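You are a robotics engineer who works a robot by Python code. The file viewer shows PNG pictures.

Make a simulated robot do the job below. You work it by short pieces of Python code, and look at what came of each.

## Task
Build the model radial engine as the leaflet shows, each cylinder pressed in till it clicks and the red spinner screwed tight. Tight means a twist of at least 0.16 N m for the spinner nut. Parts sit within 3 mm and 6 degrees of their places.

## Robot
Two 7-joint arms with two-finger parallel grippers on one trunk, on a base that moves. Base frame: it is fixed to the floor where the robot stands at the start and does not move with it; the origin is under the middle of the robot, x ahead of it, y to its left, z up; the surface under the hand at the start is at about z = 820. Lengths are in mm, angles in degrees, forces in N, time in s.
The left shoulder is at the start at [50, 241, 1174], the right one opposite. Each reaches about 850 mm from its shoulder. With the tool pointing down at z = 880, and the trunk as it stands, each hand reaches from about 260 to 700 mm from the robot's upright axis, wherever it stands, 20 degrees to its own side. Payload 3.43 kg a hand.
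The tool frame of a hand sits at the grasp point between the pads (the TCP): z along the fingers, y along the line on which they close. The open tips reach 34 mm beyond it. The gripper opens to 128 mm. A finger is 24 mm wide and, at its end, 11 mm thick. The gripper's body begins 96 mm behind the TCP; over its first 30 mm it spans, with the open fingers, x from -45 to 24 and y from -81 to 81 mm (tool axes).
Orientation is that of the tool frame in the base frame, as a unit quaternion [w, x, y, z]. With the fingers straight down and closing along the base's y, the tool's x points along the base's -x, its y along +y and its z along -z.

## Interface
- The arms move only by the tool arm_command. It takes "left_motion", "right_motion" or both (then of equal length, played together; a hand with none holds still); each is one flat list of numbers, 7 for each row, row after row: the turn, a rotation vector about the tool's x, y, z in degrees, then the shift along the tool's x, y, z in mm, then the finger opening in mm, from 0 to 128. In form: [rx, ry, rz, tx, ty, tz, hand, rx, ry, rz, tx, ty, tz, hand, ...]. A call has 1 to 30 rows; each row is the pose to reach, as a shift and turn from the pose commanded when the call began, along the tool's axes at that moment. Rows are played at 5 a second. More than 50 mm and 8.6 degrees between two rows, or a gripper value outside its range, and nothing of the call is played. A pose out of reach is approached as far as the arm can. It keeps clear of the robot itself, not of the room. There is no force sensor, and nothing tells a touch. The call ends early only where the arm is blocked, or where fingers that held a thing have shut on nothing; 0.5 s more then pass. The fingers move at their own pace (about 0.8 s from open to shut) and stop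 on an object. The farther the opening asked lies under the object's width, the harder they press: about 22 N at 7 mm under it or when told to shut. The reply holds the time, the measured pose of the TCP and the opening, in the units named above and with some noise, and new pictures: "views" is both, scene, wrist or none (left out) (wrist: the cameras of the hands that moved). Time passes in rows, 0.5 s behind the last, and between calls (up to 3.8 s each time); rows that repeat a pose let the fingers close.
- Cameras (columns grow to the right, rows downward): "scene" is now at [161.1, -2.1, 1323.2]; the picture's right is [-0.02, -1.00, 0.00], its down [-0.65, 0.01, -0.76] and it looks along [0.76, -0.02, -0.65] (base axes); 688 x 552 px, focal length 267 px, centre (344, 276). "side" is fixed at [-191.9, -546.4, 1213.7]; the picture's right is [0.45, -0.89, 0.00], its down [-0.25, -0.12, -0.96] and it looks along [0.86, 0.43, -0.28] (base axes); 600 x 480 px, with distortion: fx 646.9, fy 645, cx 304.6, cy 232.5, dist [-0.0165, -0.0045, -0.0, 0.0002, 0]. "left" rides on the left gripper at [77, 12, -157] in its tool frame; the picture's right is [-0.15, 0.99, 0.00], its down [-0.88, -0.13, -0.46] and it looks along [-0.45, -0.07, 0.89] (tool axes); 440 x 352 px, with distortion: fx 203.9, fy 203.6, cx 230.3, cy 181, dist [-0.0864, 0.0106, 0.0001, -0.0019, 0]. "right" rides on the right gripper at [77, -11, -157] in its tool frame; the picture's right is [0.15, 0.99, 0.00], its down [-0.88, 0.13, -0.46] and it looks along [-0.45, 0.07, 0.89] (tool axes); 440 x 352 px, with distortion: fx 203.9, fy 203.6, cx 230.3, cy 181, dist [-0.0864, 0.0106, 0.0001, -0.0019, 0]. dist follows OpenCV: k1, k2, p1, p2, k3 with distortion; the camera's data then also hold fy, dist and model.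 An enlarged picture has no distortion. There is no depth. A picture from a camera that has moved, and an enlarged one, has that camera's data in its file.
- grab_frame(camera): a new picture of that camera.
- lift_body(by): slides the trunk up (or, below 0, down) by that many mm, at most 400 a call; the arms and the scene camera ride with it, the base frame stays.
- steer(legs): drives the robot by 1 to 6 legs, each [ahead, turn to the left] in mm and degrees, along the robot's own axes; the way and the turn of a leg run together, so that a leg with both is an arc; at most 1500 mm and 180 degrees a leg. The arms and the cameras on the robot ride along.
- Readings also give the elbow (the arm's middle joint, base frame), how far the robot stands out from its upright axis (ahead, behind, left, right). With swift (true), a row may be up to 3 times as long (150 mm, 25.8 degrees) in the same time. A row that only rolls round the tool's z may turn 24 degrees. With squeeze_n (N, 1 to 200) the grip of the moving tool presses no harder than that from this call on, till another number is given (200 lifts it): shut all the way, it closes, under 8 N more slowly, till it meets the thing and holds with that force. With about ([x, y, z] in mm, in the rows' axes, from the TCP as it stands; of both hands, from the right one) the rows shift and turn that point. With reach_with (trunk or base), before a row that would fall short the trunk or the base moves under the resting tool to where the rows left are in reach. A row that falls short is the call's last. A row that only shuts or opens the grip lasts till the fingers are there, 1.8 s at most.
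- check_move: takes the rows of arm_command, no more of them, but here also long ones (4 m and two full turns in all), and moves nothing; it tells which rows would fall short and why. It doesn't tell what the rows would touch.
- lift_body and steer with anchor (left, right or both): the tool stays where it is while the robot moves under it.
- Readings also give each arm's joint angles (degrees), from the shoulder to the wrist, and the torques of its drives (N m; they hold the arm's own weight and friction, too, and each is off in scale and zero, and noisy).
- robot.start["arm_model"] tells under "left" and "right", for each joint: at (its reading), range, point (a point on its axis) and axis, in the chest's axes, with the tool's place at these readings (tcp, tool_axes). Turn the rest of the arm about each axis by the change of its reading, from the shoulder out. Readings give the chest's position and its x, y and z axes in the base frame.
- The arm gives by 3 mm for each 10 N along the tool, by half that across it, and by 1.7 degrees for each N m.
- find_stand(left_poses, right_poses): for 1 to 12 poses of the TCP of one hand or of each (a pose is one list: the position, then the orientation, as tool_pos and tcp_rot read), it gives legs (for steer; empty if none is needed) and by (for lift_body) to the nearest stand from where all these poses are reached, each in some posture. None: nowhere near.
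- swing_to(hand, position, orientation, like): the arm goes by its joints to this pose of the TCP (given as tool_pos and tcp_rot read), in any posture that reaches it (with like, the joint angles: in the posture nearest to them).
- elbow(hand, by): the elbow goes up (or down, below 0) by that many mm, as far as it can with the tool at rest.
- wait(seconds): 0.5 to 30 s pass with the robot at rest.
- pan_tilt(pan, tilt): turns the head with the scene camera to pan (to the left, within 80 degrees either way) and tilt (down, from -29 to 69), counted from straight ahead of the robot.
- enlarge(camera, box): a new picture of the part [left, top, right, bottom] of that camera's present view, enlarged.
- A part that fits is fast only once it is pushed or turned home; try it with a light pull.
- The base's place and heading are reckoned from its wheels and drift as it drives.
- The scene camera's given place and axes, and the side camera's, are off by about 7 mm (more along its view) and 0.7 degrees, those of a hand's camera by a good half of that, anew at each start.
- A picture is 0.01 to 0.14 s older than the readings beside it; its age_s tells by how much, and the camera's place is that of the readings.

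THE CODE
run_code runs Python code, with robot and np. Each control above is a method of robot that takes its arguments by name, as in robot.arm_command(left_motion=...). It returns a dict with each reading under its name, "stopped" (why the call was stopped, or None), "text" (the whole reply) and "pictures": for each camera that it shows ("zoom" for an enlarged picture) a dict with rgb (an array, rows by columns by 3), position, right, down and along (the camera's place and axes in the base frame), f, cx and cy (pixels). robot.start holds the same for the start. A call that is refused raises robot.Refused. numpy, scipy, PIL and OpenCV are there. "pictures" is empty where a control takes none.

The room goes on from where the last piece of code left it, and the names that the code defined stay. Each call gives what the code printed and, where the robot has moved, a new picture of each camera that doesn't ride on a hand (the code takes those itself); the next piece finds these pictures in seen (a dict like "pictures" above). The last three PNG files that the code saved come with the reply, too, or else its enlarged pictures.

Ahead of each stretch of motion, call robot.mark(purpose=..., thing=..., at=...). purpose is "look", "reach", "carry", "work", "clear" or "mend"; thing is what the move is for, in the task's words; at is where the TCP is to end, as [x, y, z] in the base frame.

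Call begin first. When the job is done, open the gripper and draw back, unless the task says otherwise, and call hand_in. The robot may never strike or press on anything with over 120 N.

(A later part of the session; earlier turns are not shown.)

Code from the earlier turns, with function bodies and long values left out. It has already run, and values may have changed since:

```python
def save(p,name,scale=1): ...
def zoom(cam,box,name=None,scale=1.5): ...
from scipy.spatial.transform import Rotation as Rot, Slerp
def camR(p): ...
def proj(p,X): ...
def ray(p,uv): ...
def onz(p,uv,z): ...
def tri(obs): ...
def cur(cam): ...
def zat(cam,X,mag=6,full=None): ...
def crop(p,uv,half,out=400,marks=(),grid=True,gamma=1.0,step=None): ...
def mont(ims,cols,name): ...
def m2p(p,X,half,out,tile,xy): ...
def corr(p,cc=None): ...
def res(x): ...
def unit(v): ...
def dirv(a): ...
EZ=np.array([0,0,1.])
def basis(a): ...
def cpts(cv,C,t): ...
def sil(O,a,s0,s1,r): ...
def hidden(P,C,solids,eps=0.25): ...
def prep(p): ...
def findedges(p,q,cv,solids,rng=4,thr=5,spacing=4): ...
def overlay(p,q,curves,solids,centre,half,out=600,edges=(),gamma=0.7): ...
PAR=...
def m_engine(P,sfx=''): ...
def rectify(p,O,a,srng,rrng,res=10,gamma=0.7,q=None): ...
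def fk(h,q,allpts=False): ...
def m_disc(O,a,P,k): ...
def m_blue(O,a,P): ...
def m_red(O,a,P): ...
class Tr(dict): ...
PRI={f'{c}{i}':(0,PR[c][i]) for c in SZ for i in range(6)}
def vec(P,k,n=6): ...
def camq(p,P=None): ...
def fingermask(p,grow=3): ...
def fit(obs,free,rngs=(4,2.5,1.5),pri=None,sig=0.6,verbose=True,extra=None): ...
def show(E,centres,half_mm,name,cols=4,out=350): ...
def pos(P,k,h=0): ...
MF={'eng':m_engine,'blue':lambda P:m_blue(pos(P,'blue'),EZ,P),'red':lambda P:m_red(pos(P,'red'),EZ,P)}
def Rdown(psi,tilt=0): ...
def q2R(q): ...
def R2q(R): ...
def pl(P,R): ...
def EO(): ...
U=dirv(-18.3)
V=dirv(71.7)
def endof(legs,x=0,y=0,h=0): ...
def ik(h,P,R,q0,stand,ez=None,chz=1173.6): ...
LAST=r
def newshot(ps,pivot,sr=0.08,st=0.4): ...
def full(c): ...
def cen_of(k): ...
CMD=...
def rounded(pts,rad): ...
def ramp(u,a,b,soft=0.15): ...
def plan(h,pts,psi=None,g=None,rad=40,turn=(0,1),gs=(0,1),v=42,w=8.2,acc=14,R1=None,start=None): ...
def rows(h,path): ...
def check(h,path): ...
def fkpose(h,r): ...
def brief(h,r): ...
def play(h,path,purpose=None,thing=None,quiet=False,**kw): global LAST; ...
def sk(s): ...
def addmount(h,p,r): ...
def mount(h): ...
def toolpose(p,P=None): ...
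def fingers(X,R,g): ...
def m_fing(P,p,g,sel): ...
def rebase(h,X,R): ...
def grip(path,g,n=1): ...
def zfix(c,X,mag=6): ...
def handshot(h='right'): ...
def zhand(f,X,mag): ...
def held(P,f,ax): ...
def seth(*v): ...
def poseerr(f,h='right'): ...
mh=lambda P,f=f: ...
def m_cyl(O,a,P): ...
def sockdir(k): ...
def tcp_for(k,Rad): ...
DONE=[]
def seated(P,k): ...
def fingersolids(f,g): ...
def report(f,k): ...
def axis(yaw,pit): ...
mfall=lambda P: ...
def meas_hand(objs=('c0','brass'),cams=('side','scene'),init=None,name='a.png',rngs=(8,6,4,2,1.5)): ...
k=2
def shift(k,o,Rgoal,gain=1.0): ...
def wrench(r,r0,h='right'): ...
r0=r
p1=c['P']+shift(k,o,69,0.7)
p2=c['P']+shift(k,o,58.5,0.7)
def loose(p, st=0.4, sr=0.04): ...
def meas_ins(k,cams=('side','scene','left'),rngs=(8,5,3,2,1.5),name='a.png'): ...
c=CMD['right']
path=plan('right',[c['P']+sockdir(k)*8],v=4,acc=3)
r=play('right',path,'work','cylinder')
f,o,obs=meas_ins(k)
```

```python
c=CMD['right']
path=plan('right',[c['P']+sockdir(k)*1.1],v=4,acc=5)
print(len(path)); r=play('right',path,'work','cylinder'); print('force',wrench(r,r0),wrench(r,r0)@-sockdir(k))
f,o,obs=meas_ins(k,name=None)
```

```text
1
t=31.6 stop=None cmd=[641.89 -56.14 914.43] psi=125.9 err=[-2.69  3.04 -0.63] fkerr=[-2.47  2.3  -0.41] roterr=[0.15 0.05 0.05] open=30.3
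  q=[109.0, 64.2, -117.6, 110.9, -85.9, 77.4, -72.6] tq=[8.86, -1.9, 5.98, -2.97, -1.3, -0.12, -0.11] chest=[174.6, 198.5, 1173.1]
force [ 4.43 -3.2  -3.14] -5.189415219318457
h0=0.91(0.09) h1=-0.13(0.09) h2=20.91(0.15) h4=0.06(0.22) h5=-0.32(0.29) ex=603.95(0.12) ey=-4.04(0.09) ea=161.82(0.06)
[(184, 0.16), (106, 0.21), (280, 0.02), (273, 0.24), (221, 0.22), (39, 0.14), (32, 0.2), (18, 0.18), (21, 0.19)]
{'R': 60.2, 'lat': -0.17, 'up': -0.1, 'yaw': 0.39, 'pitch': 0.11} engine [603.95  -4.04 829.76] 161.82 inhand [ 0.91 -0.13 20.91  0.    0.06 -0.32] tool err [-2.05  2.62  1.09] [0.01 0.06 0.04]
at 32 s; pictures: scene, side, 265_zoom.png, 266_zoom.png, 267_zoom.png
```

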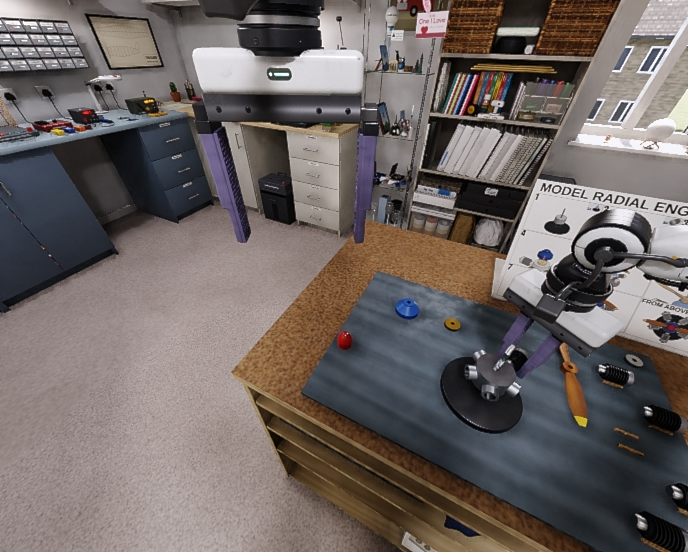

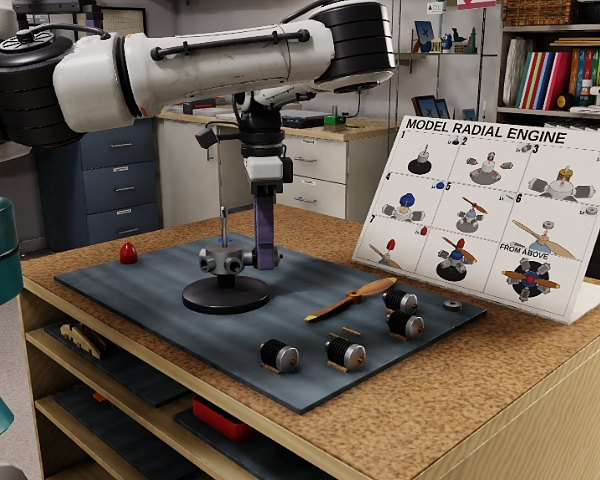

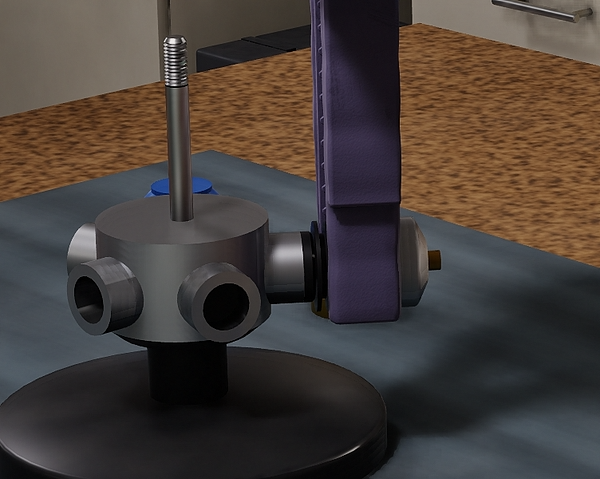

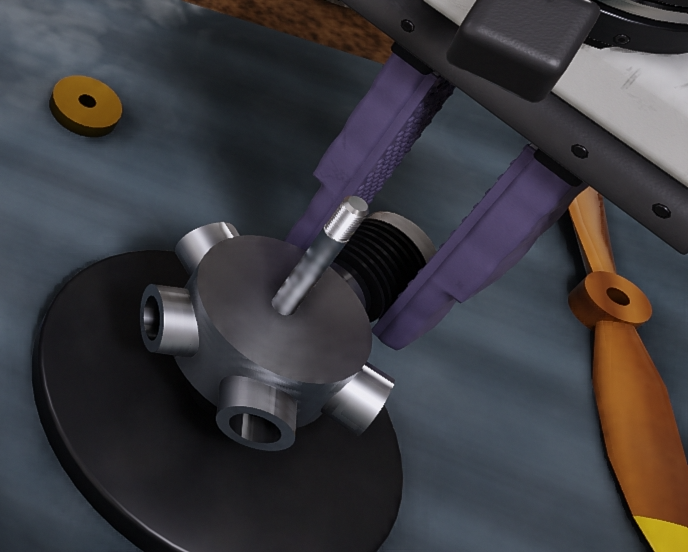

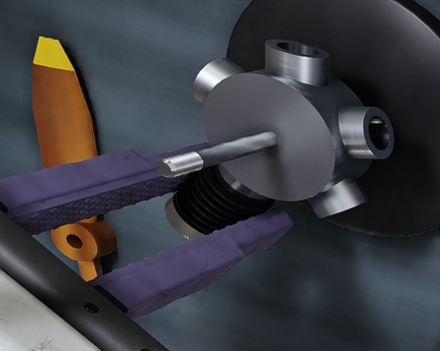

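```python
DONE.append(2)
Xr=np.array([555.8,-229.06,PAR['mz']])
def railm(P):
    cv=[]
    for s in(-1,1):
        for w,h in((P['ri'],P['rh']),(P['ro'],P['rh']),(P['ro'] if s<0 else P['ri'],P['r0'])): cv.append(('l',Xr+U*s*w+EZ*h-V*12,Xr+U*s*w+EZ*h+V*12))
    return cv,[]
PAR.update(ri=12.3,ro=16.3,rh=4,r0=0)
ob=[(zfix(c,Xr),railm) for c in('side','scene','left')]
mont([overlay(p,camq(p),railm(PAR)[0],[],Xr,110 if p['cam']!='left' else 60,550) for p,_ in ob],3,'a.png')
```

```text
at 32 s; pictures: a.png
```

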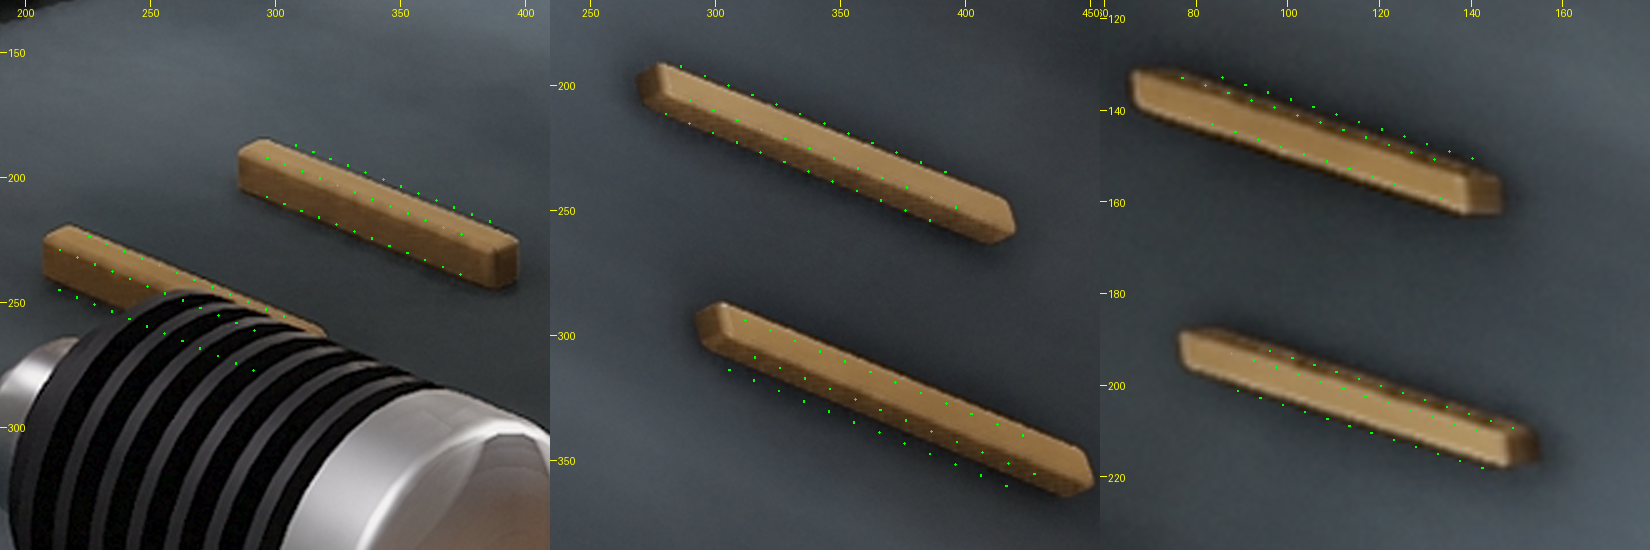

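```python
def release(f,g,thing,n=2):
    c=CMD['right']; X,R=toolpose(f); d=X-c['P']; d[2]=0
    return play('right',[{**c,'P':c['P']+d,'g':g} for i in range(n)],'clear',thing,quiet=True)
def fetch_path(key,hz,psi,g,lift=50,via=(),turn=(0.12,0.8),**kw):
    c=CMD['right']; T=pos(PAR,key,hz)
    return plan('right',[c['P']+[0,0,lift],*via,T+[0,0,75],T],psi=psi,R1=Rdown(psi),g=g,rad=[22]+[40]*len(via)+[35],turn=turn,v=40,acc=9,**kw)
def locate(objs):
    f=handshot(); obs=[]
    for k in objs:
        u,v=proj(camq(f),cen_of(k))[0]
        if 10<u<430 and 5<v<215: obs.append((zhand(f,cen_of(k),2.2 if k=='eng' else 3.5),MF[k],fingersolids(f,LAST['right_opening'])+(sum([m_cyl(*seated(PAR,j),PAR)[1] for j in DONE],[]) if k=='eng' else [])))
    E,sd=fit(obs,sk(f['shot']),(10,6,4,2,1.5)); print('tool err',*poseerr(f)); return f,obs
release(f,46,'cylinder')
path=fetch_path('c4',38.6,71.8,48); print(len(path))
r=play('right',path,'reach','cylinder')
f,obs=locate(['c4','c3','prop','washer','c1']); save(f,'a.png',1.5)
```

```text
15
t=35.8 stop=None cmd=[ 673.52 -267.69  868.36] psi=71.8 err=[ 1.68 -0.81 -3.26] fkerr=[ 0.85 -0.74 -3.38] roterr=[ 0.32 -0.05 -0.03] open=48.5
  q=[105.6, 77.9, -122.5, 83.9, -84.5, 73.2, -58.5] tq=[7.59, -2.9, 6.65, -0.48, 0.04, -0.07, 0.05] chest=[175.5, 197.3, 1174.1]

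[(85, 0.23), (14, 0.02), (110, 0.23), (79, 0.21)]
tool err [ 0.91 -0.15 -1.69] [ 0.22 -0.1  -0.06]
at 36 s; pictures: scene, side, a.png
```

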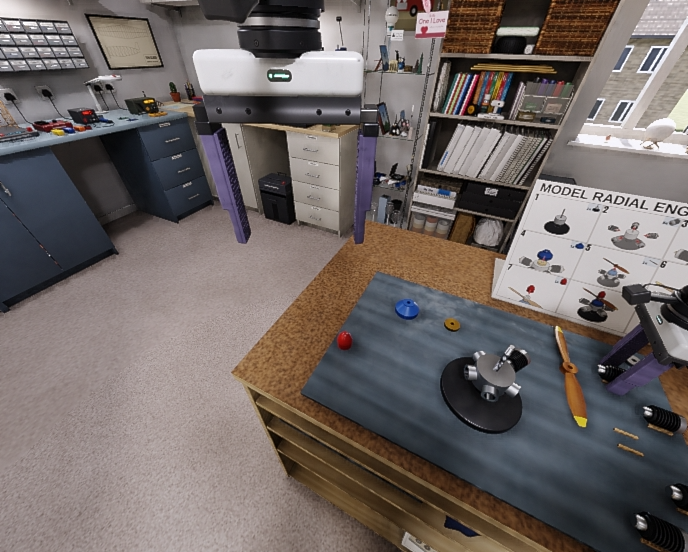

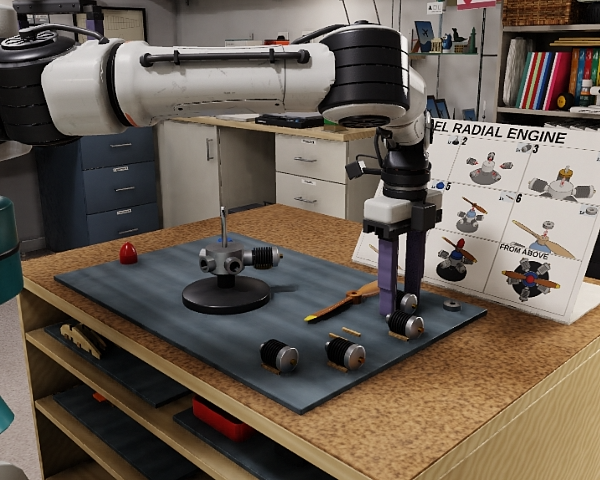

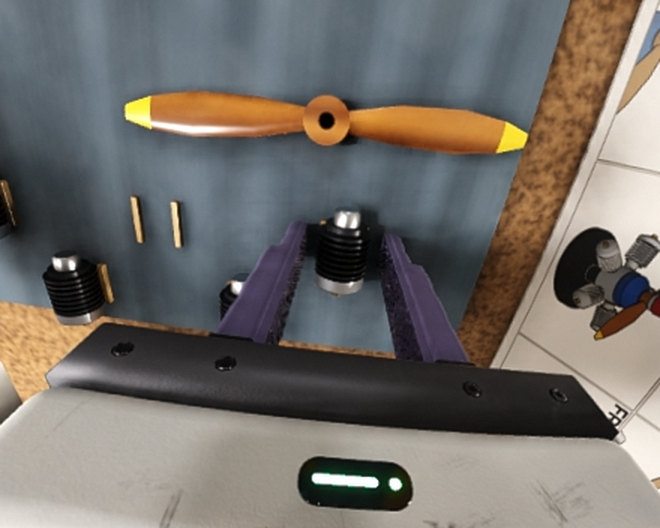

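```python
c=CMD['right']
r=play('right',[{**c,'P':c['P']+[-0.5,0,1.2],'g':40},{**c,'P':c['P']+[-0.5,0,1.2],'g':0}],'reach','cylinder')
f=meas_hand(('prop','washer','c1'),init=pos(PAR,'c4',16))
path=plan('right',[CMD['right']['P']+[0,0,12]],v=12,acc=6)
r=play('right',path,'carry','cylinder')
f=meas_hand(('prop','washer','c1'),name='a.png')
```

```text
t=36.8 stop=None cmd=[ 673.02 -267.69  869.56] psi=71.8 err=[-0.12 -0.41 -3.26] fkerr=[-0.34 -0.84 -3.02] roterr=[ 0.32 -0.05  0.06] open=31.2
  q=[105.8, 78.3, -122.3, 84.3, -84.7, 73.6, -58.5] tq=[7.76, -3.08, 6.86, -1.53, -0.09, -0.19, 0.03] chest=[175.4, 197.4, 1174.1]
h0=0.03(0.05) h1=-0.04(0.05) h2=22.75(0.06) h4=-0.63(0.16) h5=0.05(0.13)
[(81, 0.23), (57, 0.24), (36, 0.47)]
tool err [ 0.16  0.   -1.35] [ 0.23 -0.07  0.04]
t=37.7 stop=None cmd=[ 673.02 -267.69  881.56] psi=71.8 err=[ 1.58 -1.61 -1.26] fkerr=[ 1.51 -1.11 -2.03] roterr=[ 0.29 -0.21 -0.03] open=30.9
  q=[107.1, 78.6, -121.3, 84.5, -84.9, 75.8, -58.4] tq=[8.34, -3.48, 6.49, -0.57, 0.04, 0.08, -0.04] chest=[175.7, 197.1, 1174.2]
h0=0.09(0.05) h1=-0.04(0.05) h2=22.55(0.06) h4=-0.32(0.15) h5=-0.19(0.13)
[(82, 0.07), (70, 0.21), (41, 0.23)]
tool err [ 1.63 -0.25 -1.12] [ 0.17 -0.01 -0.08]
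at 38 s; pictures: scene, side, a.png
```

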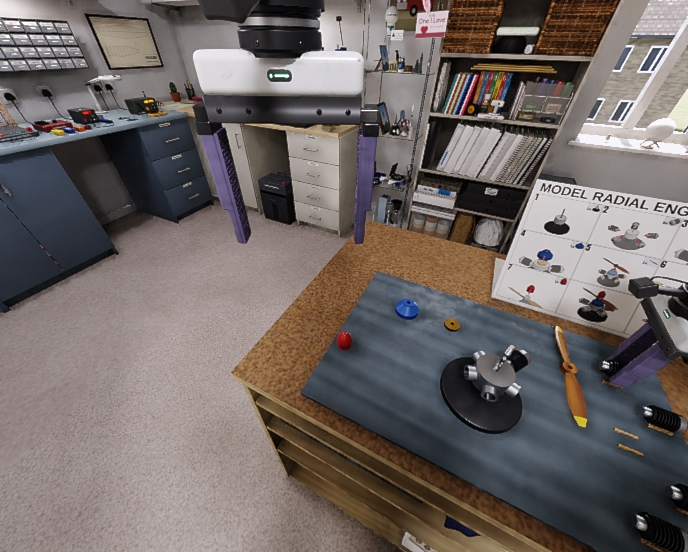

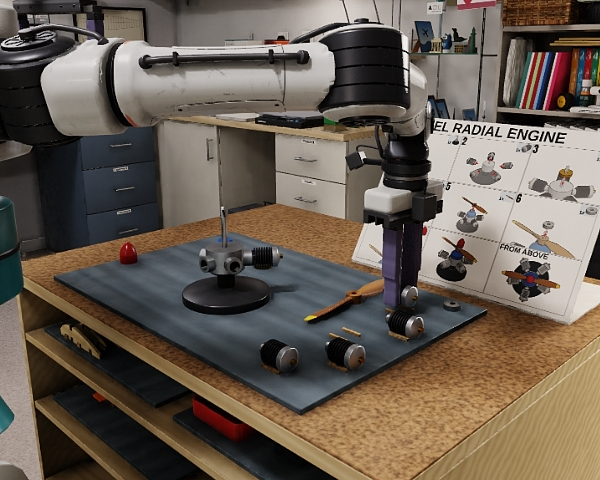

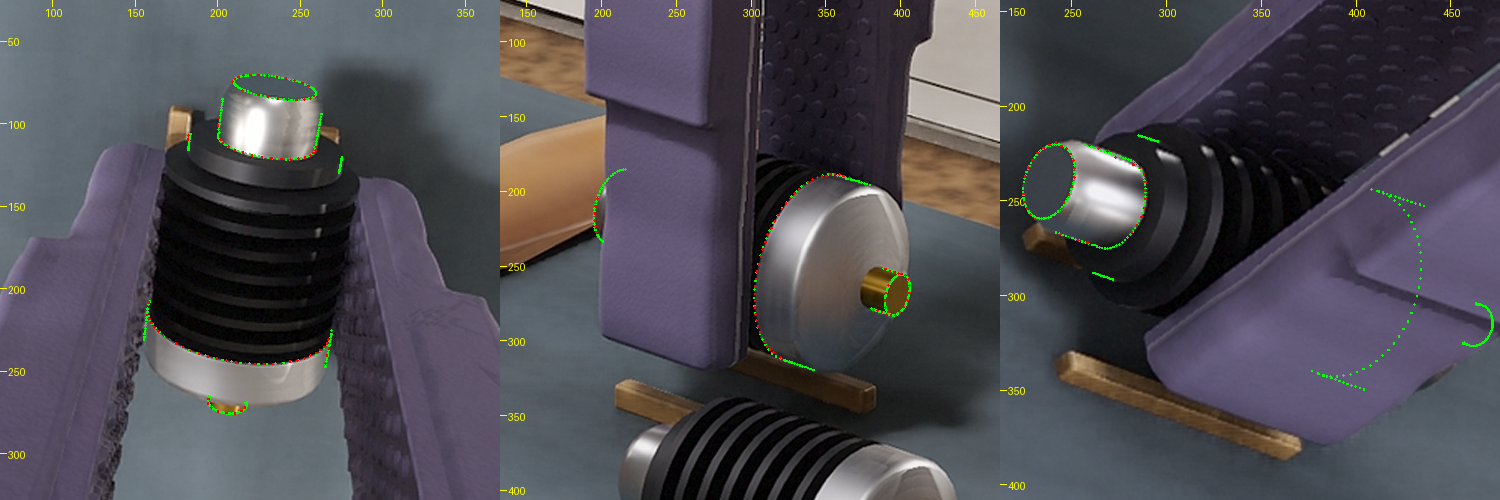

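```python
k=3; c=CMD['right']; psi=PAR['ea']+72*k-180; z=tcp_for(k,73)[2]
path=plan('right',[np.r_[c['P'][:2],z],[725,-80,z],tcp_for(k,108),tcp_for(k,73)],psi=psi,R1=Rdown(psi),rad=[25,60,25],turn=(0.03,0.9),v=32,w=8,acc=7)
print(len(path),check('right',path)); r=play('right',path,'carry','cylinder')
f,o,obs=meas_ins(k)
```

```text
23 every row is in reach
t=42.6 stop=None cmd=[673.51  18.36 917.31] psi=197.8 err=[ 0.69  1.34 -1.91] fkerr=[ 1.35  1.01 -3.19] roterr=[ 0.1   0.13 -0.1 ] open=30.9
  q=[105.5, 49.3, -114.4, 102.0, -82.4, 75.8, -139.3] tq=[11.4, -0.98, 6.29, -1.46, 0.15, 0.09, -0.07] chest=[176.8, 198.5, 1171.4]
h0=0.15(0.09) h1=-0.08(0.05) h2=22.35(0.16) h4=-0.22(0.26) h5=-0.04(0.14) ex=603.83(0.12) ey=-4.11(0.09) ea=161.84(0.06)
[(180, 0.19), (63, 0.06), (264, 0.01), (282, 0.23), (237, 0.19), (93, 0.22), (20, 0.23), (24, 0.28), (24, 0.44)]
{'R': 72.95, 'lat': -0.05, 'up': -0.6, 'yaw': 0.04, 'pitch': -0.1} engine [603.83  -4.11 829.76] 161.84 inhand [ 0.15 -0.08 22.35  0.   -0.22 -0.04] tool err [-0.05 -0.07 -0.76] [0.09 0.16 0.02]
at 43 s; pictures: scene, side, a.png
```

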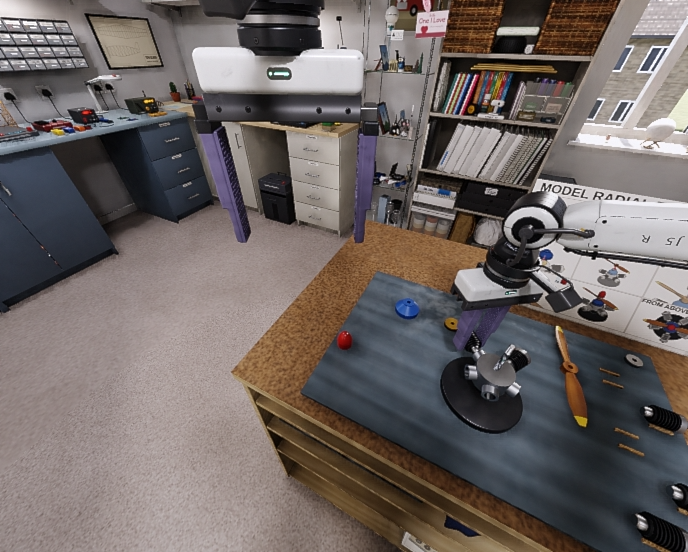

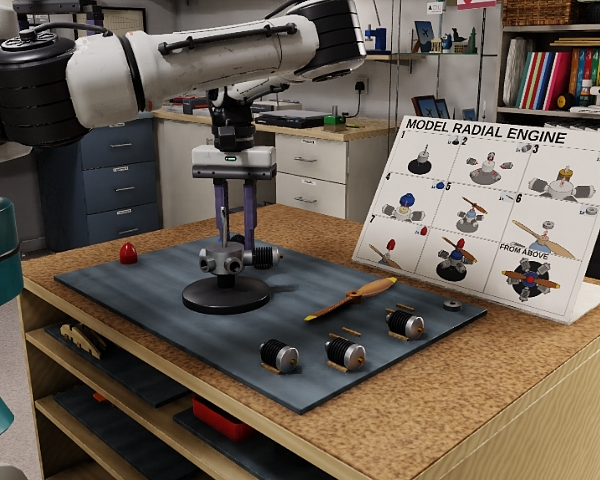

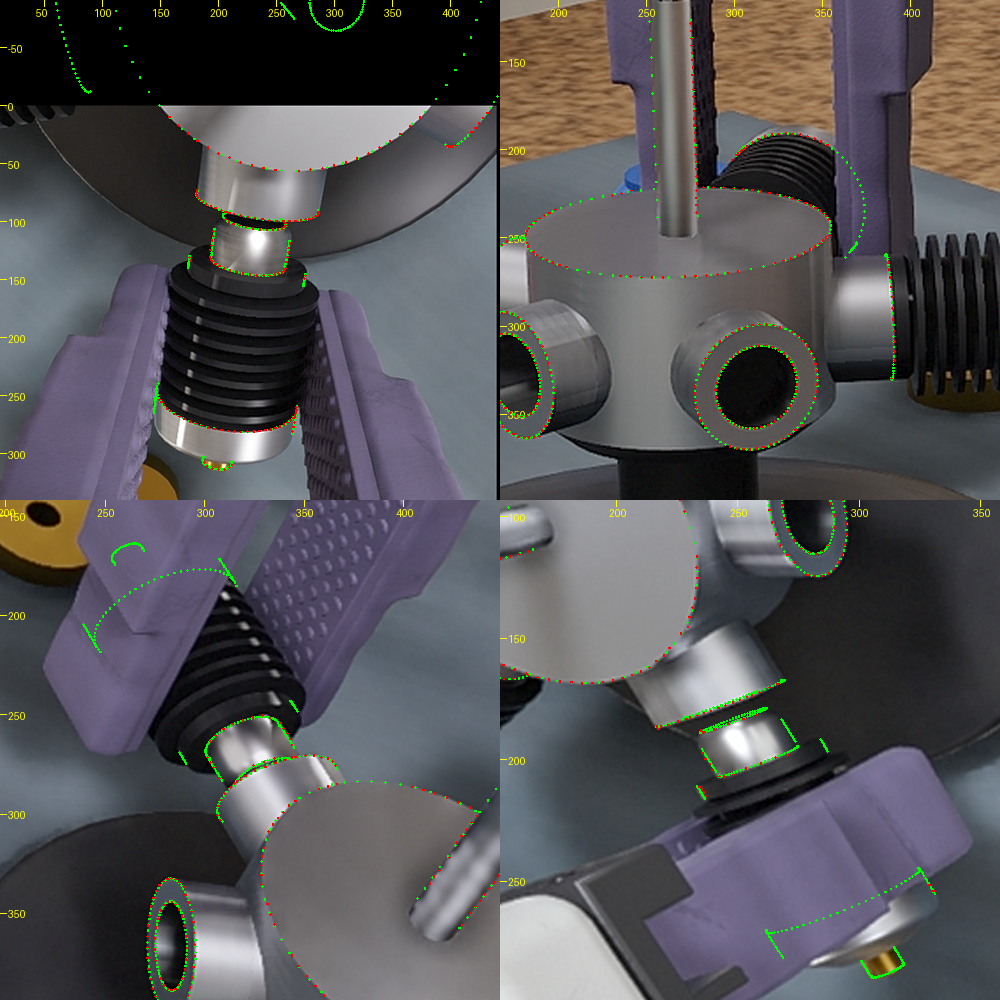

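```python
def press(k,o,over=55,gain=0.75):
    global r0
    r0=LAST; c=CMD['right']
    path=plan('right',[c['P']+shift(k,o,70,gain),c['P']+shift(k,o,over,gain)],v=3,acc=2,rad=1)
    r=play('right',path,'work','cylinder'); print('force',wrench(r,r0),wrench(r,r0)@-sockdir(k))
    return meas_ins(k,rngs=(14,10,6,3,2,1.5))
def pull(k,f,by=3.3):
    c=CMD['right']; e=poseerr(f)[0]@sockdir(k)
    r=play('right',plan('right',[c['P']+sockdir(k)*(e+by)],v=4,acc=3),'work','cylinder'); print('force',wrench(r,r0),wrench(r,r0)@-sockdir(k))
    return meas_ins(k)
f,o,obs=press(k,o)
if o['R']<60.8: f,o,obs=pull(k,f)
```

```text
t=44.4 stop=None cmd=[656.42  12.9  917.76] psi=197.8 err=[ 5.08  1.1  -1.76] fkerr=[ 5.24  1.98 -0.97] roterr=[ 0.41 -0.4  -0.1 ] open=30.9
  q=[106.2, 52.0, -114.5, 106.2, -83.7, 75.6, -137.4] tq=[9.88, 0.46, 3.95, 1.15, 1.73, 2.88, 0.0] chest=[177.7, 198.8, 1173.5]
force [-11.    -6.2    4.37] 12.373922427280064
h0=-0.06(0.12) h1=-0.15(0.07) h2=22.67(0.18) h4=-0.06(0.38) h5=-0.35(0.25) ex=603.62(0.13) ey=-4.24(0.09) ea=161.84(0.06)
[(187, 0.24), (110, 0.25), (262, 0.24), (277, 0.25), (229, 0.16), (49, 0.13), (20, 0.07), (6, 0.8), (11, 0.07)]
{'R': 60.34, 'lat': -0.21, 'up': -0.26, 'yaw': 0.32, 'pitch': -0.67} engine [603.62  -4.24 829.76] 161.84 inhand [-0.06 -0.15 22.67  0.   -0.06 -0.35] tool err [ 4.37  1.23 -0.29] [ 0.48 -0.48 -0.01]
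t=45.4 stop=None cmd=[663.88  15.3  917.76] psi=197.8 err=[-2.18 -1.3  -1.86] fkerr=[-2.74 -0.13 -2.37] roterr=[0.23 0.04 0.01] open=30.9
  q=[105.8, 51.3, -114.3, 105.1, -83.2, 76.0, -138.0] tq=[11.59, -1.44, 7.46, -2.33, -0.72, -0.36, -0.03] chest=[174.9, 198.5, 1172.2]
force [ 3.69  0.35 -0.87] -3.6181723232735643
h0=-0.03(0.12) h1=-0.21(0.07) h2=22.67(0.18) h4=0.20(0.38) h5=-0.44(0.23) ex=603.94(0.12) ey=-4.05(0.09) ea=161.82(0.06)
[(185, 0.2), (104, 0.2), (259, 0.02), (279, 0.24), (240, 0.22), (49, 0.25), (20, 0.04), (5, 0.56), (12, 0.16)]
{'R': 60.28, 'lat': -0.33, 'up': -0.07, 'yaw': 0.36, 'pitch': 0.08} engine [603.94  -4.05 829.76] 161.82 inhand [-0.03 -0.21 22.67  0.    0.2  -0.44] tool err [-2.6  -1.01 -0.44] [ 0.36 -0.01 -0.08]
at 45 s; pictures: scene, side, a.png
```

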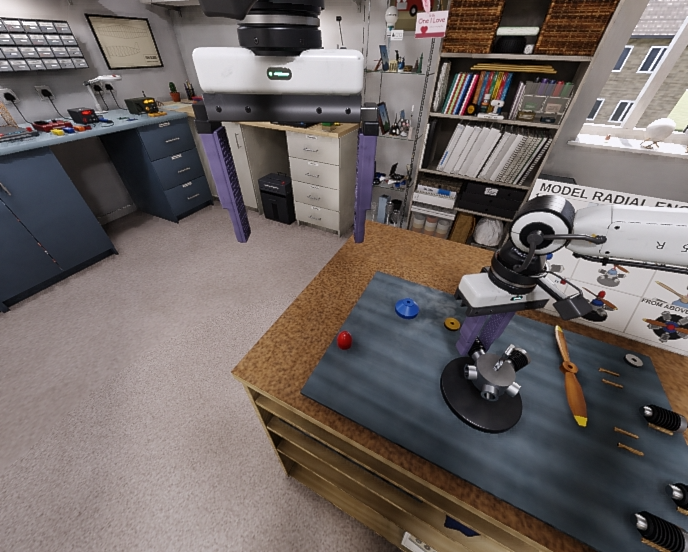

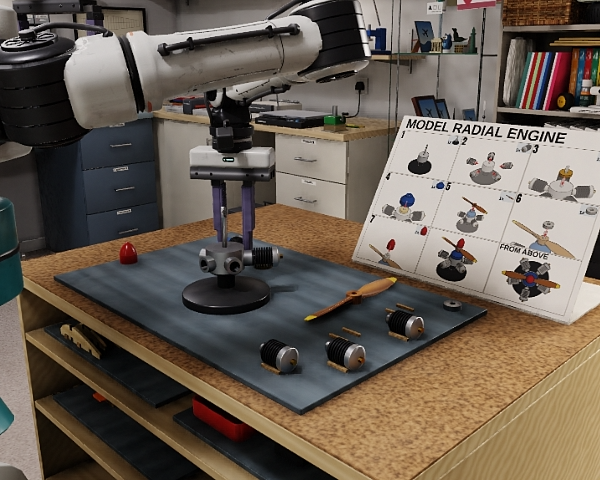

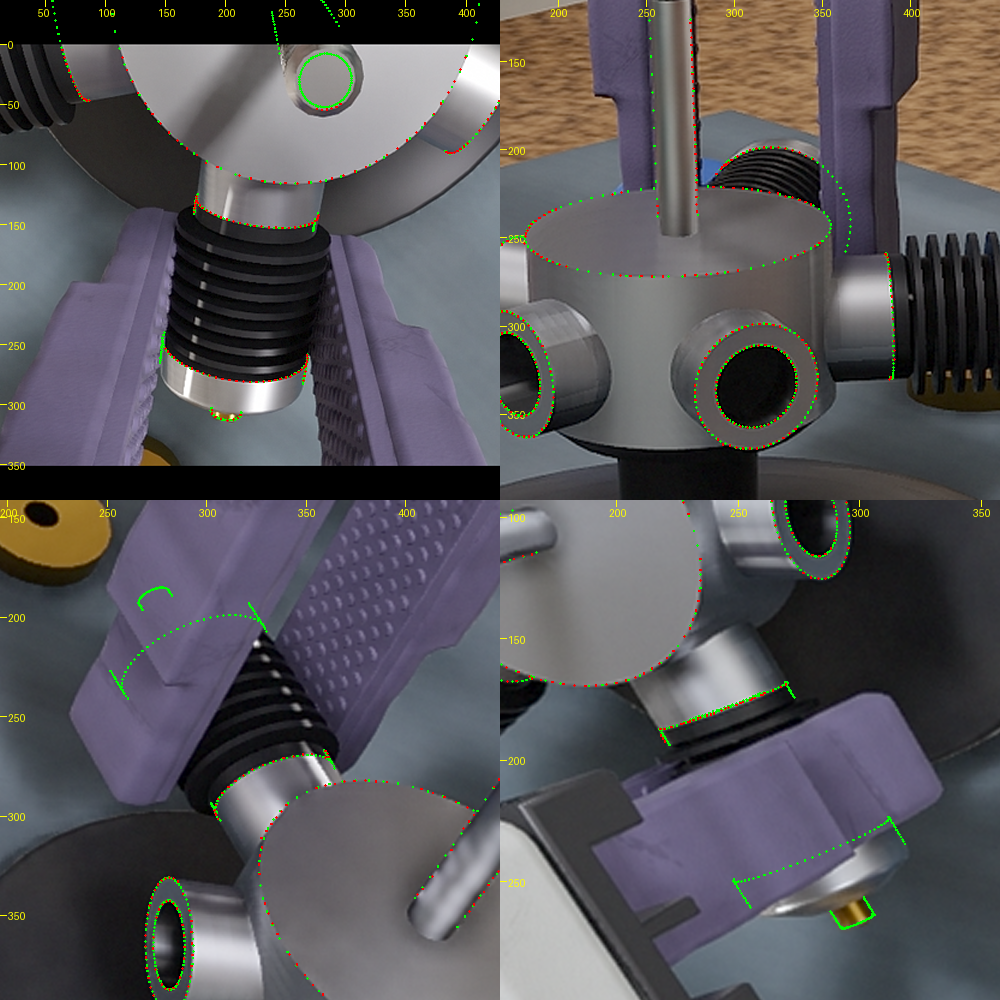

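```python
DONE.append(3)
p1=fetch_path('c3',40,71.8,48,via=[[678,-55,965]],turn=(0.12,0.85))
seth(0,0,22.6,0,0,0); k=4; psi=PAR['ea']+72*k-540; z=tcp_for(k,73)[2]
def carry4(start=None):
    c=start or CMD['right']; z=tcp_for(4,73)[2]
    return plan('right',[np.r_[c['P'][:2],z],[505,-50,z],[505,60,z],tcp_for(4,112),tcp_for(4,73)],psi=psi,R1=Rdown(psi),rad=[25,60,60,30],turn=(0.06,0.9),v=32,w=8.3,acc=8,start=c)
p2=carry4(p1[-1]); print(len(p1),len(p2))
print(check('right',p1[1::2]+p2[1::2]+[p2[-1],{**p2[-1],'P':tcp_for(4,55)}]))
```

```text
24 28
right hand would fall short: row 18, 19, 20, 21, 22, 23, 24, 25, 26, 27, 28 (row 18: joint 7 at its end (1 is at the shoulder); short by 16.0 mm and 146.0 degrees; another posture of the arm reaches the last pose; with reach_with the robot looks for a place from which the rows are in reach)
at 45 s; pictures: scene, side
```

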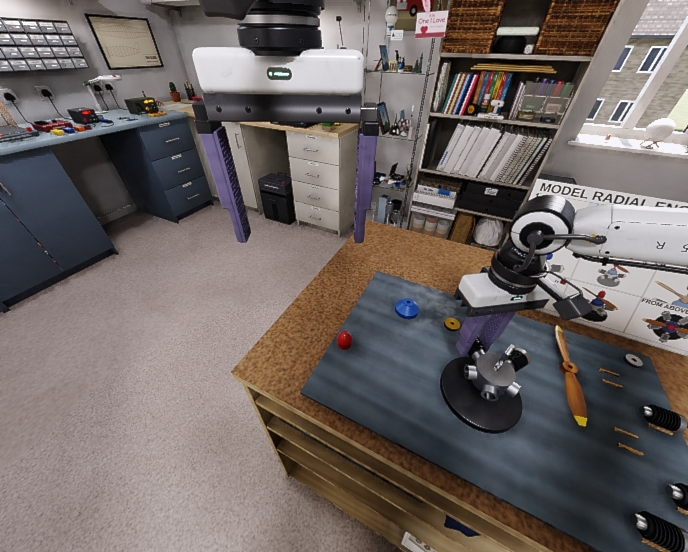

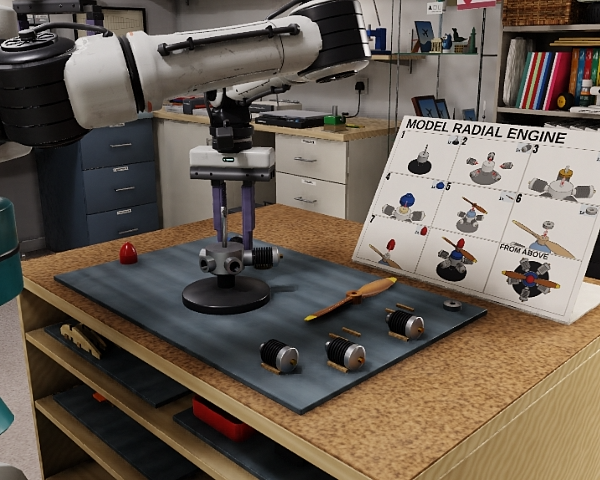

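```python
def rows(h,path):
    c=CMD[h]; o=[]; prev=np.zeros(3)
    for p in path:
        v=np.degrees(Rot.from_matrix(c['R'].T@p['R']).as_rotvec()); n=np.linalg.norm(v)
        if n>1e-6 and np.linalg.norm(v*(1-360/n)-prev)<np.linalg.norm(v-prev): v=v*(1-360/n)
        prev=v; o+=list(v)+list(c['R'].T@(p['P']-c['P']))+[p['g']]
    return [round(float(x),3) for x in o]
print(check('right',p1[1::2]+p2[1::2]+[p2[-1],{**p2[-1],'P':tcp_for(4,55)}]))
```

```text
every row is in reach
at 45 s; pictures: scene, side
```

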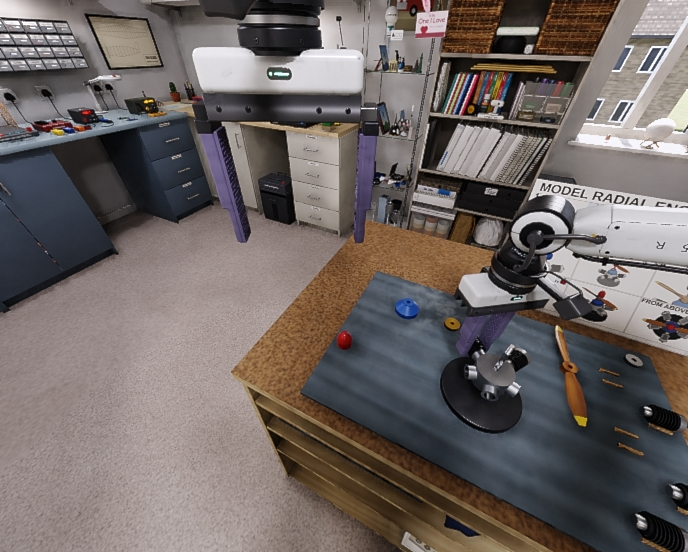

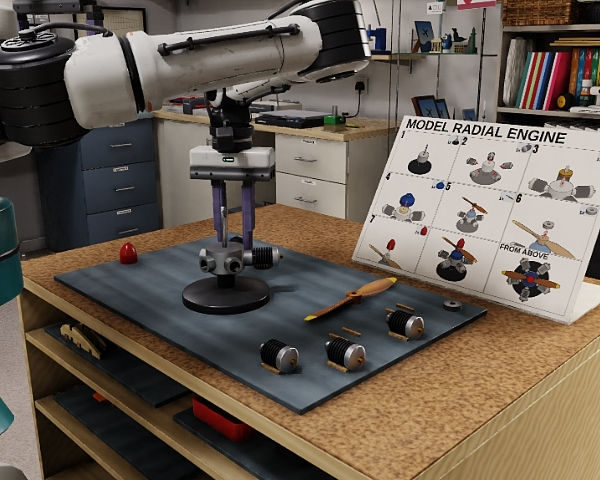

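```python
def close_on(key,hz,f,thing,gain=0.8):
    c=CMD['right']; d=pos(PAR,key,hz)-toolpose(f)[0]; print('correction',d); assert np.linalg.norm(d)<5
    P=c['P']+gain*d
    return play('right',[{**c,'P':P,'g':c['g']-8},{**c,'P':P,'g':0}],'reach',thing)
release(f,46,'cylinder')
r=play('right',fetch_path('c3',40,71.8,48,via=[[678,-55,965]],turn=(0.12,0.85)),'reach','cylinder')
f,obs=locate(['c3','prop','washer','c1','c0'])
r=close_on('c3',38.8,f,'cylinder')
f=meas_hand(('prop','washer','c1','c0'),init=pos(PAR,'c3',16))
```

```text
t=51.5 stop=None cmd=[ 597.54 -300.63  869.76] psi=71.8 err=[-2.14  0.63 -0.56] fkerr=[-0.97  0.88 -0.99] roterr=[-0.   -0.   -0.03] open=48.7
  q=[113.7, 95.5, -124.1, 97.0, -93.5, 80.0, -60.3] tq=[4.09, -4.66, 6.7, 0.22, -0.02, -0.16, 0.04] chest=[176.0, 199.1, 1174.4]

[(83, 0.23), (114, 0.5), (80, 0.26), (91, 0.23), (97, 0.27)]
tool err [-1.15  0.17  0.58] [-0.08  0.07 -0.03]
correction [ 1.15 -0.17 -1.78]
t=52.6 stop=None cmd=[ 598.46 -300.76  868.33] psi=71.8 err=[-0.06  0.86 -0.43] fkerr=[-0.94  1.75 -1.  ] roterr=[-0.   -0.   -0.03] open=30.9
  q=[113.4, 95.2, -124.2, 96.8, -93.3, 79.6, -60.3] tq=[4.65, -5.51, 6.5, -0.47, 0.02, -0.07, 0.0] chest=[176.1, 199.2, 1174.4]
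h0=-0.36(0.05) h1=-0.13(0.05) h2=23.31(0.05) h4=-0.37(0.15) h5=-0.10(0.13)
[(76, 0.24), (81, 0.23), (46, 0.24)]
tool err [-0.48  1.    0.39] [0.01 0.06 0.02]
at 53 s; pictures: scene, side, a.png
```

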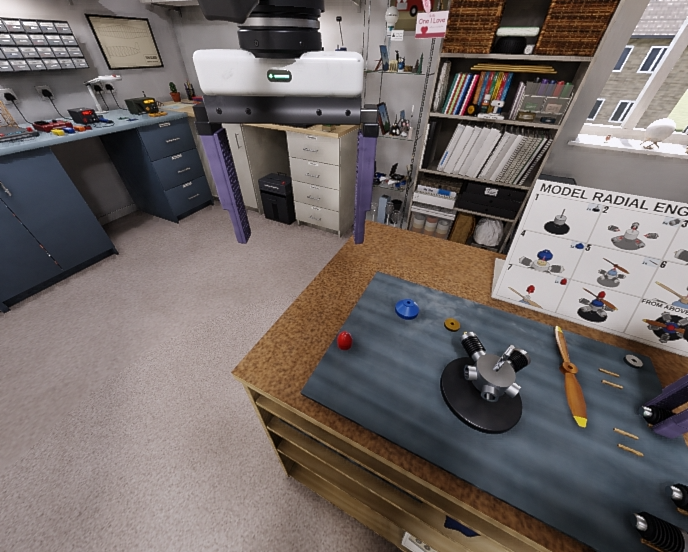

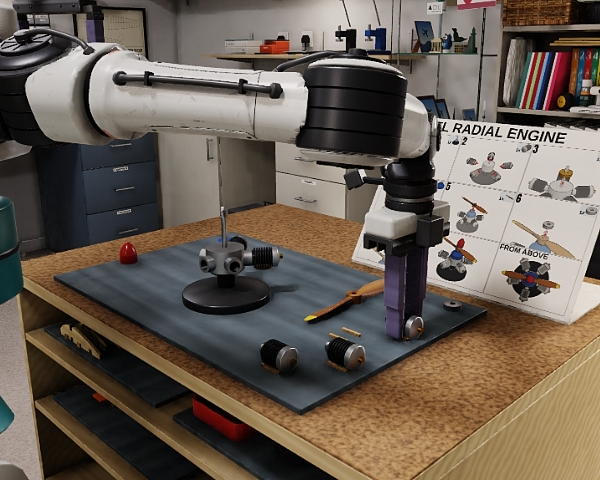

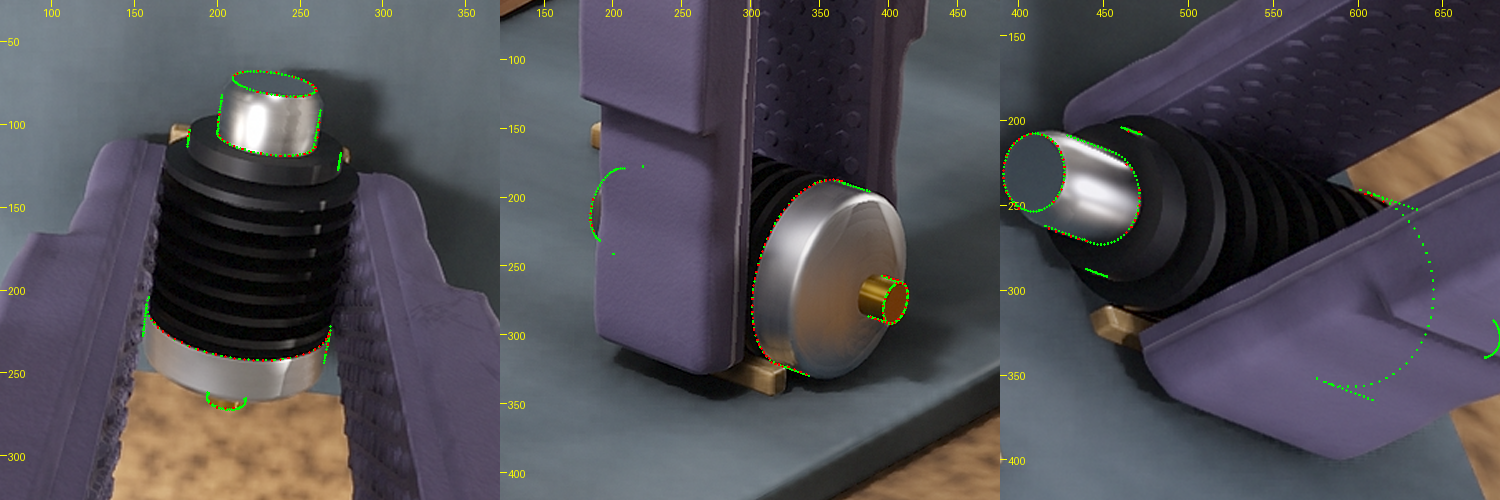

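```python
hb=vec(PAR,'h')
r=play('right',plan('right',[CMD['right']['P']+[0,0,12]],v=12,acc=6),'carry','cylinder')
f=meas_hand(('prop','washer','c1','c0'),name=None); assert np.abs(vec(PAR,'h')-hb)[:3].max()<0.4
k=4; psi=PAR['ea']+72*k-540; c=CMD['right']; z=tcp_for(4,73)[2]
path=plan('right',[np.r_[c['P'][:2],z],[738,-85,z],[738,75,z],tcp_for(4,118),tcp_for(4,73)],psi=psi,R1=Rdown(psi),rad=[25,70,55,32],turn=(0.03,0.92),v=32,w=8.3,acc=8)
t=check('right',path); print(len(path),t); assert t.startswith('every')
print([round(float(np.linalg.norm((p['P']-EO())[:2]))) for p in path])
r=play('right',path,'carry','cylinder')
f,o,obs=meas_ins(k)
```

```text
t=53.5 stop=None cmd=[ 598.46 -300.76  880.33] psi=71.8 err=[ 1.24  1.46 -1.93] fkerr=[ 1.55  1.9  -1.96] roterr=[-0.   -0.   -0.03] open=30.9
  q=[113.9, 95.3, -122.6, 96.9, -93.1, 81.5, -60.3] tq=[5.09, -5.63, 6.69, -0.51, 0.05, 0.02, -0.03] chest=[176.2, 199.1, 1174.4]
h0=-0.38(0.05) h1=-0.10(0.05) h2=23.50(0.06) h4=-0.52(0.15) h5=0.20(0.12)
[(81, 0.26), (79, 0.25), (48, 0.37)]
tool err [ 0.89  1.02 -0.93] [-0.02  0.07 -0.02]
28 every row is in reach
[297, 297, 291, 270, 247, 229, 213, 199, 186, 175, 166, 158, 151, 144, 139, 136, 134, 136, 139, 140, 136, 128, 117, 113, 106, 88, 76, 73]
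t=59.4 stop=None cmd=[604.06  68.57 918.26] psi=-90.2 err=[ 0.04  1.23 -1.16] fkerr=[0.88 1.85 0.36] roterr=[0.16 0.16 0.18] open=30.9
  q=[115.3, 43.0, -124.4, 116.0, -79.7, 67.5, 164.4] tq=[11.29, -2.05, 5.48, -1.63, -0.07, 0.01, -0.02] chest=[176.1, 199.1, 1173.9]
h0=-0.23(0.07) h1=-0.09(0.05) h2=23.07(0.14) h4=0.03(0.21) h5=0.09(0.13) ex=603.84(0.12) ey=-4.08(0.09) ea=161.82(0.08)
[(177, 0.0), (53, 0.24), (296, 0.02), (132, 0.05), (6, 0.23), (105, 0.19), (23, 0.27), (31, 0.02), (28, 0.03)]
{'R': 72.89, 'lat': -0.26, 'up': 1.31, 'yaw': -0.0, 'pitch': -0.16} engine [603.84  -4.08 829.76] 161.82 inhand [-0.23 -0.09 23.07  0.    0.03  0.09] tool err [ 0.26 -0.08  0.95] [0.2  0.21 0.09]
at 59 s; pictures: scene, side, a.png
```

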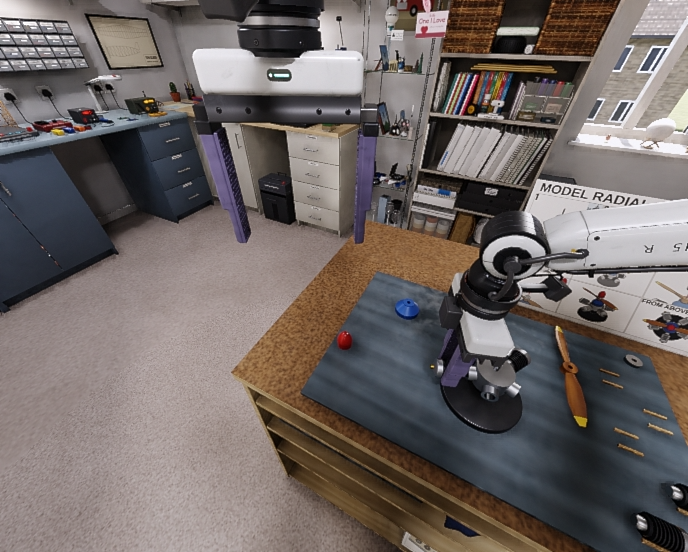

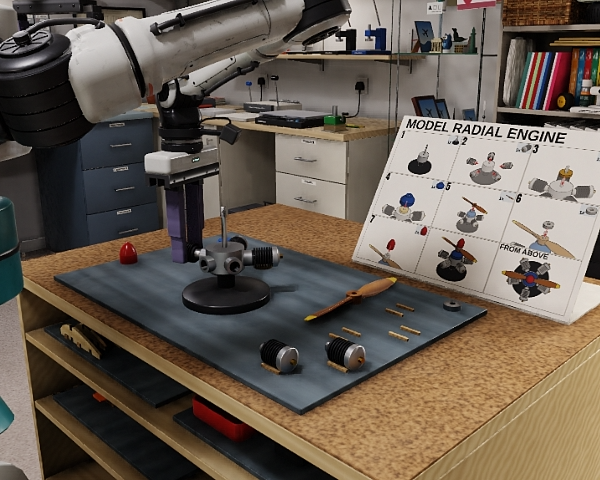

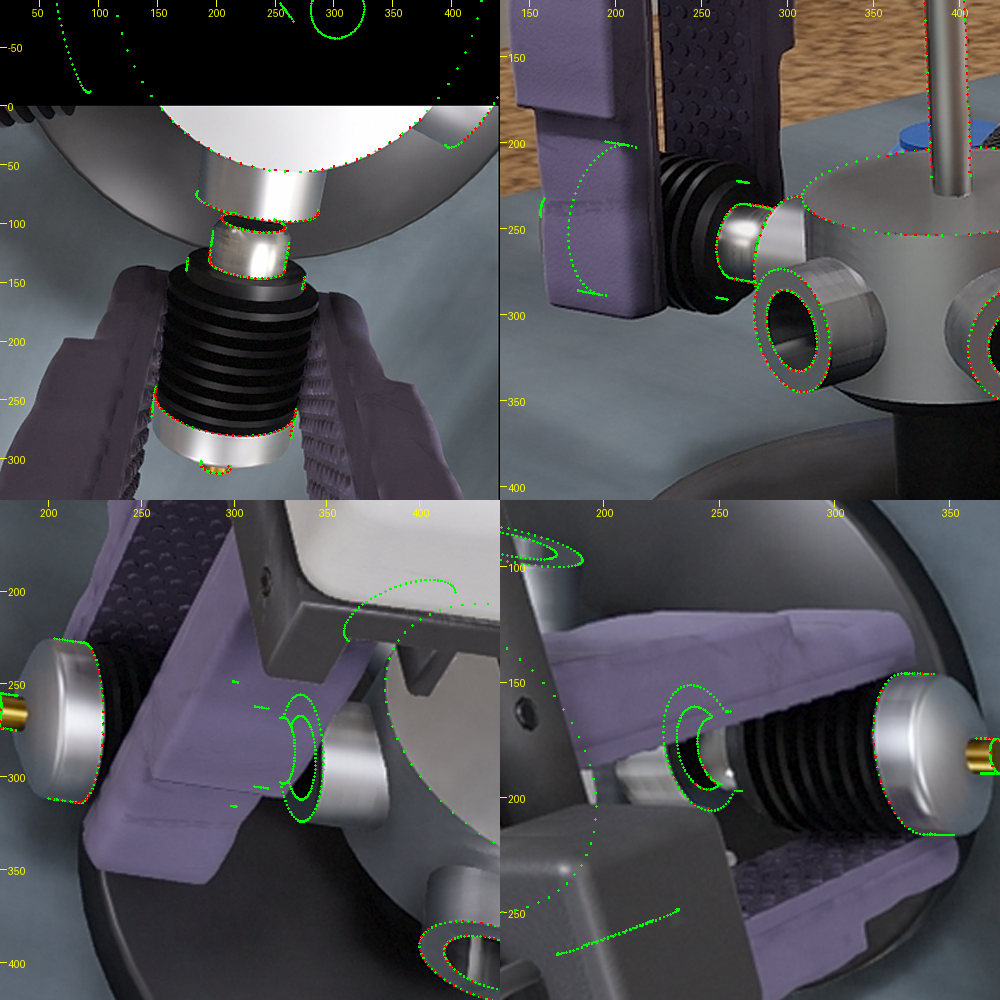

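```python
f,o,obs=press(k,o)
if o['R']<60.8: f,o,obs=pull(k,f)
```

```text
t=61.1 stop=None cmd=[603.81  50.69 917.27] psi=-90.2 err=[-0.61  5.31 -1.27] fkerr=[ 1.57  6.37 -0.86] roterr=[0.41 0.24 0.34] open=30.9
  q=[115.6, 45.9, -125.2, 116.9, -80.5, 67.7, 162.7] tq=[10.38, 1.02, 2.65, -2.66, -1.31, 2.45, -0.15] chest=[176.7, 200.5, 1173.4]
force [  1.87 -10.55  -1.55] 10.546126347350263
h0=-0.02(0.19) h1=-0.15(0.08) h2=22.80(0.24) h4=0.81(0.76) h5=0.19(0.26) ex=603.72(0.12) ey=-4.24(0.09) ea=161.83(0.07)
[(180, 0.17), (92, 0.12), (307, 0.01), (110, 0.02), (14, 0.02), (44, 0.12), (0, 0), (28, 0.17), (21, 0.11)]
{'R': 59.91, 'lat': -0.03, 'up': 0.51, 'yaw': -0.02, 'pitch': 0.44} engine [603.72  -4.24 829.76] 161.83 inhand [-0.02 -0.15 22.8   0.    0.81  0.19] tool err [0.08 4.81 0.59] [0.37 0.25 0.17]
t=62.0 stop=None cmd=[603.83  58.8  917.27] psi=-90.2 err=[-0.63 -2.7  -1.37] fkerr=[ 0.21 -3.66  0.07] roterr=[0.16 0.16 0.26] open=30.9
  q=[115.4, 45.3, -124.9, 116.7, -80.5, 68.0, 163.1] tq=[9.85, -3.47, 7.01, -0.35, 0.41, -1.24, 0.0] chest=[175.4, 196.5, 1174.4]
force [-0.89  5.68 -2.82] -5.677700545286431
h0=0.84(0.14) h1=-0.26(0.07) h2=22.15(0.25) h4=5.32(0.53) h5=0.08(0.23) ex=603.89(0.12) ey=-4.11(0.09) ea=161.79(0.07)
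[(180, 0.21), (94, 0.24), (300, 0.01), (109, 0.23), (10, 0.16), (44, 0.37), (0, 0), (23, 0.28), (23, 0.19)]
{'R': 59.05, 'lat': -0.2, 'up': 3.24, 'yaw': 0.03, 'pitch': 4.96} engine [603.89  -4.11 829.76] 161.79 inhand [ 0.84 -0.26 22.15  0.    5.32  0.08] tool err [ 0.28 -3.15  0.63] [0.36 0.2  0.07]
at 62 s; pictures: scene, side, a.png
```

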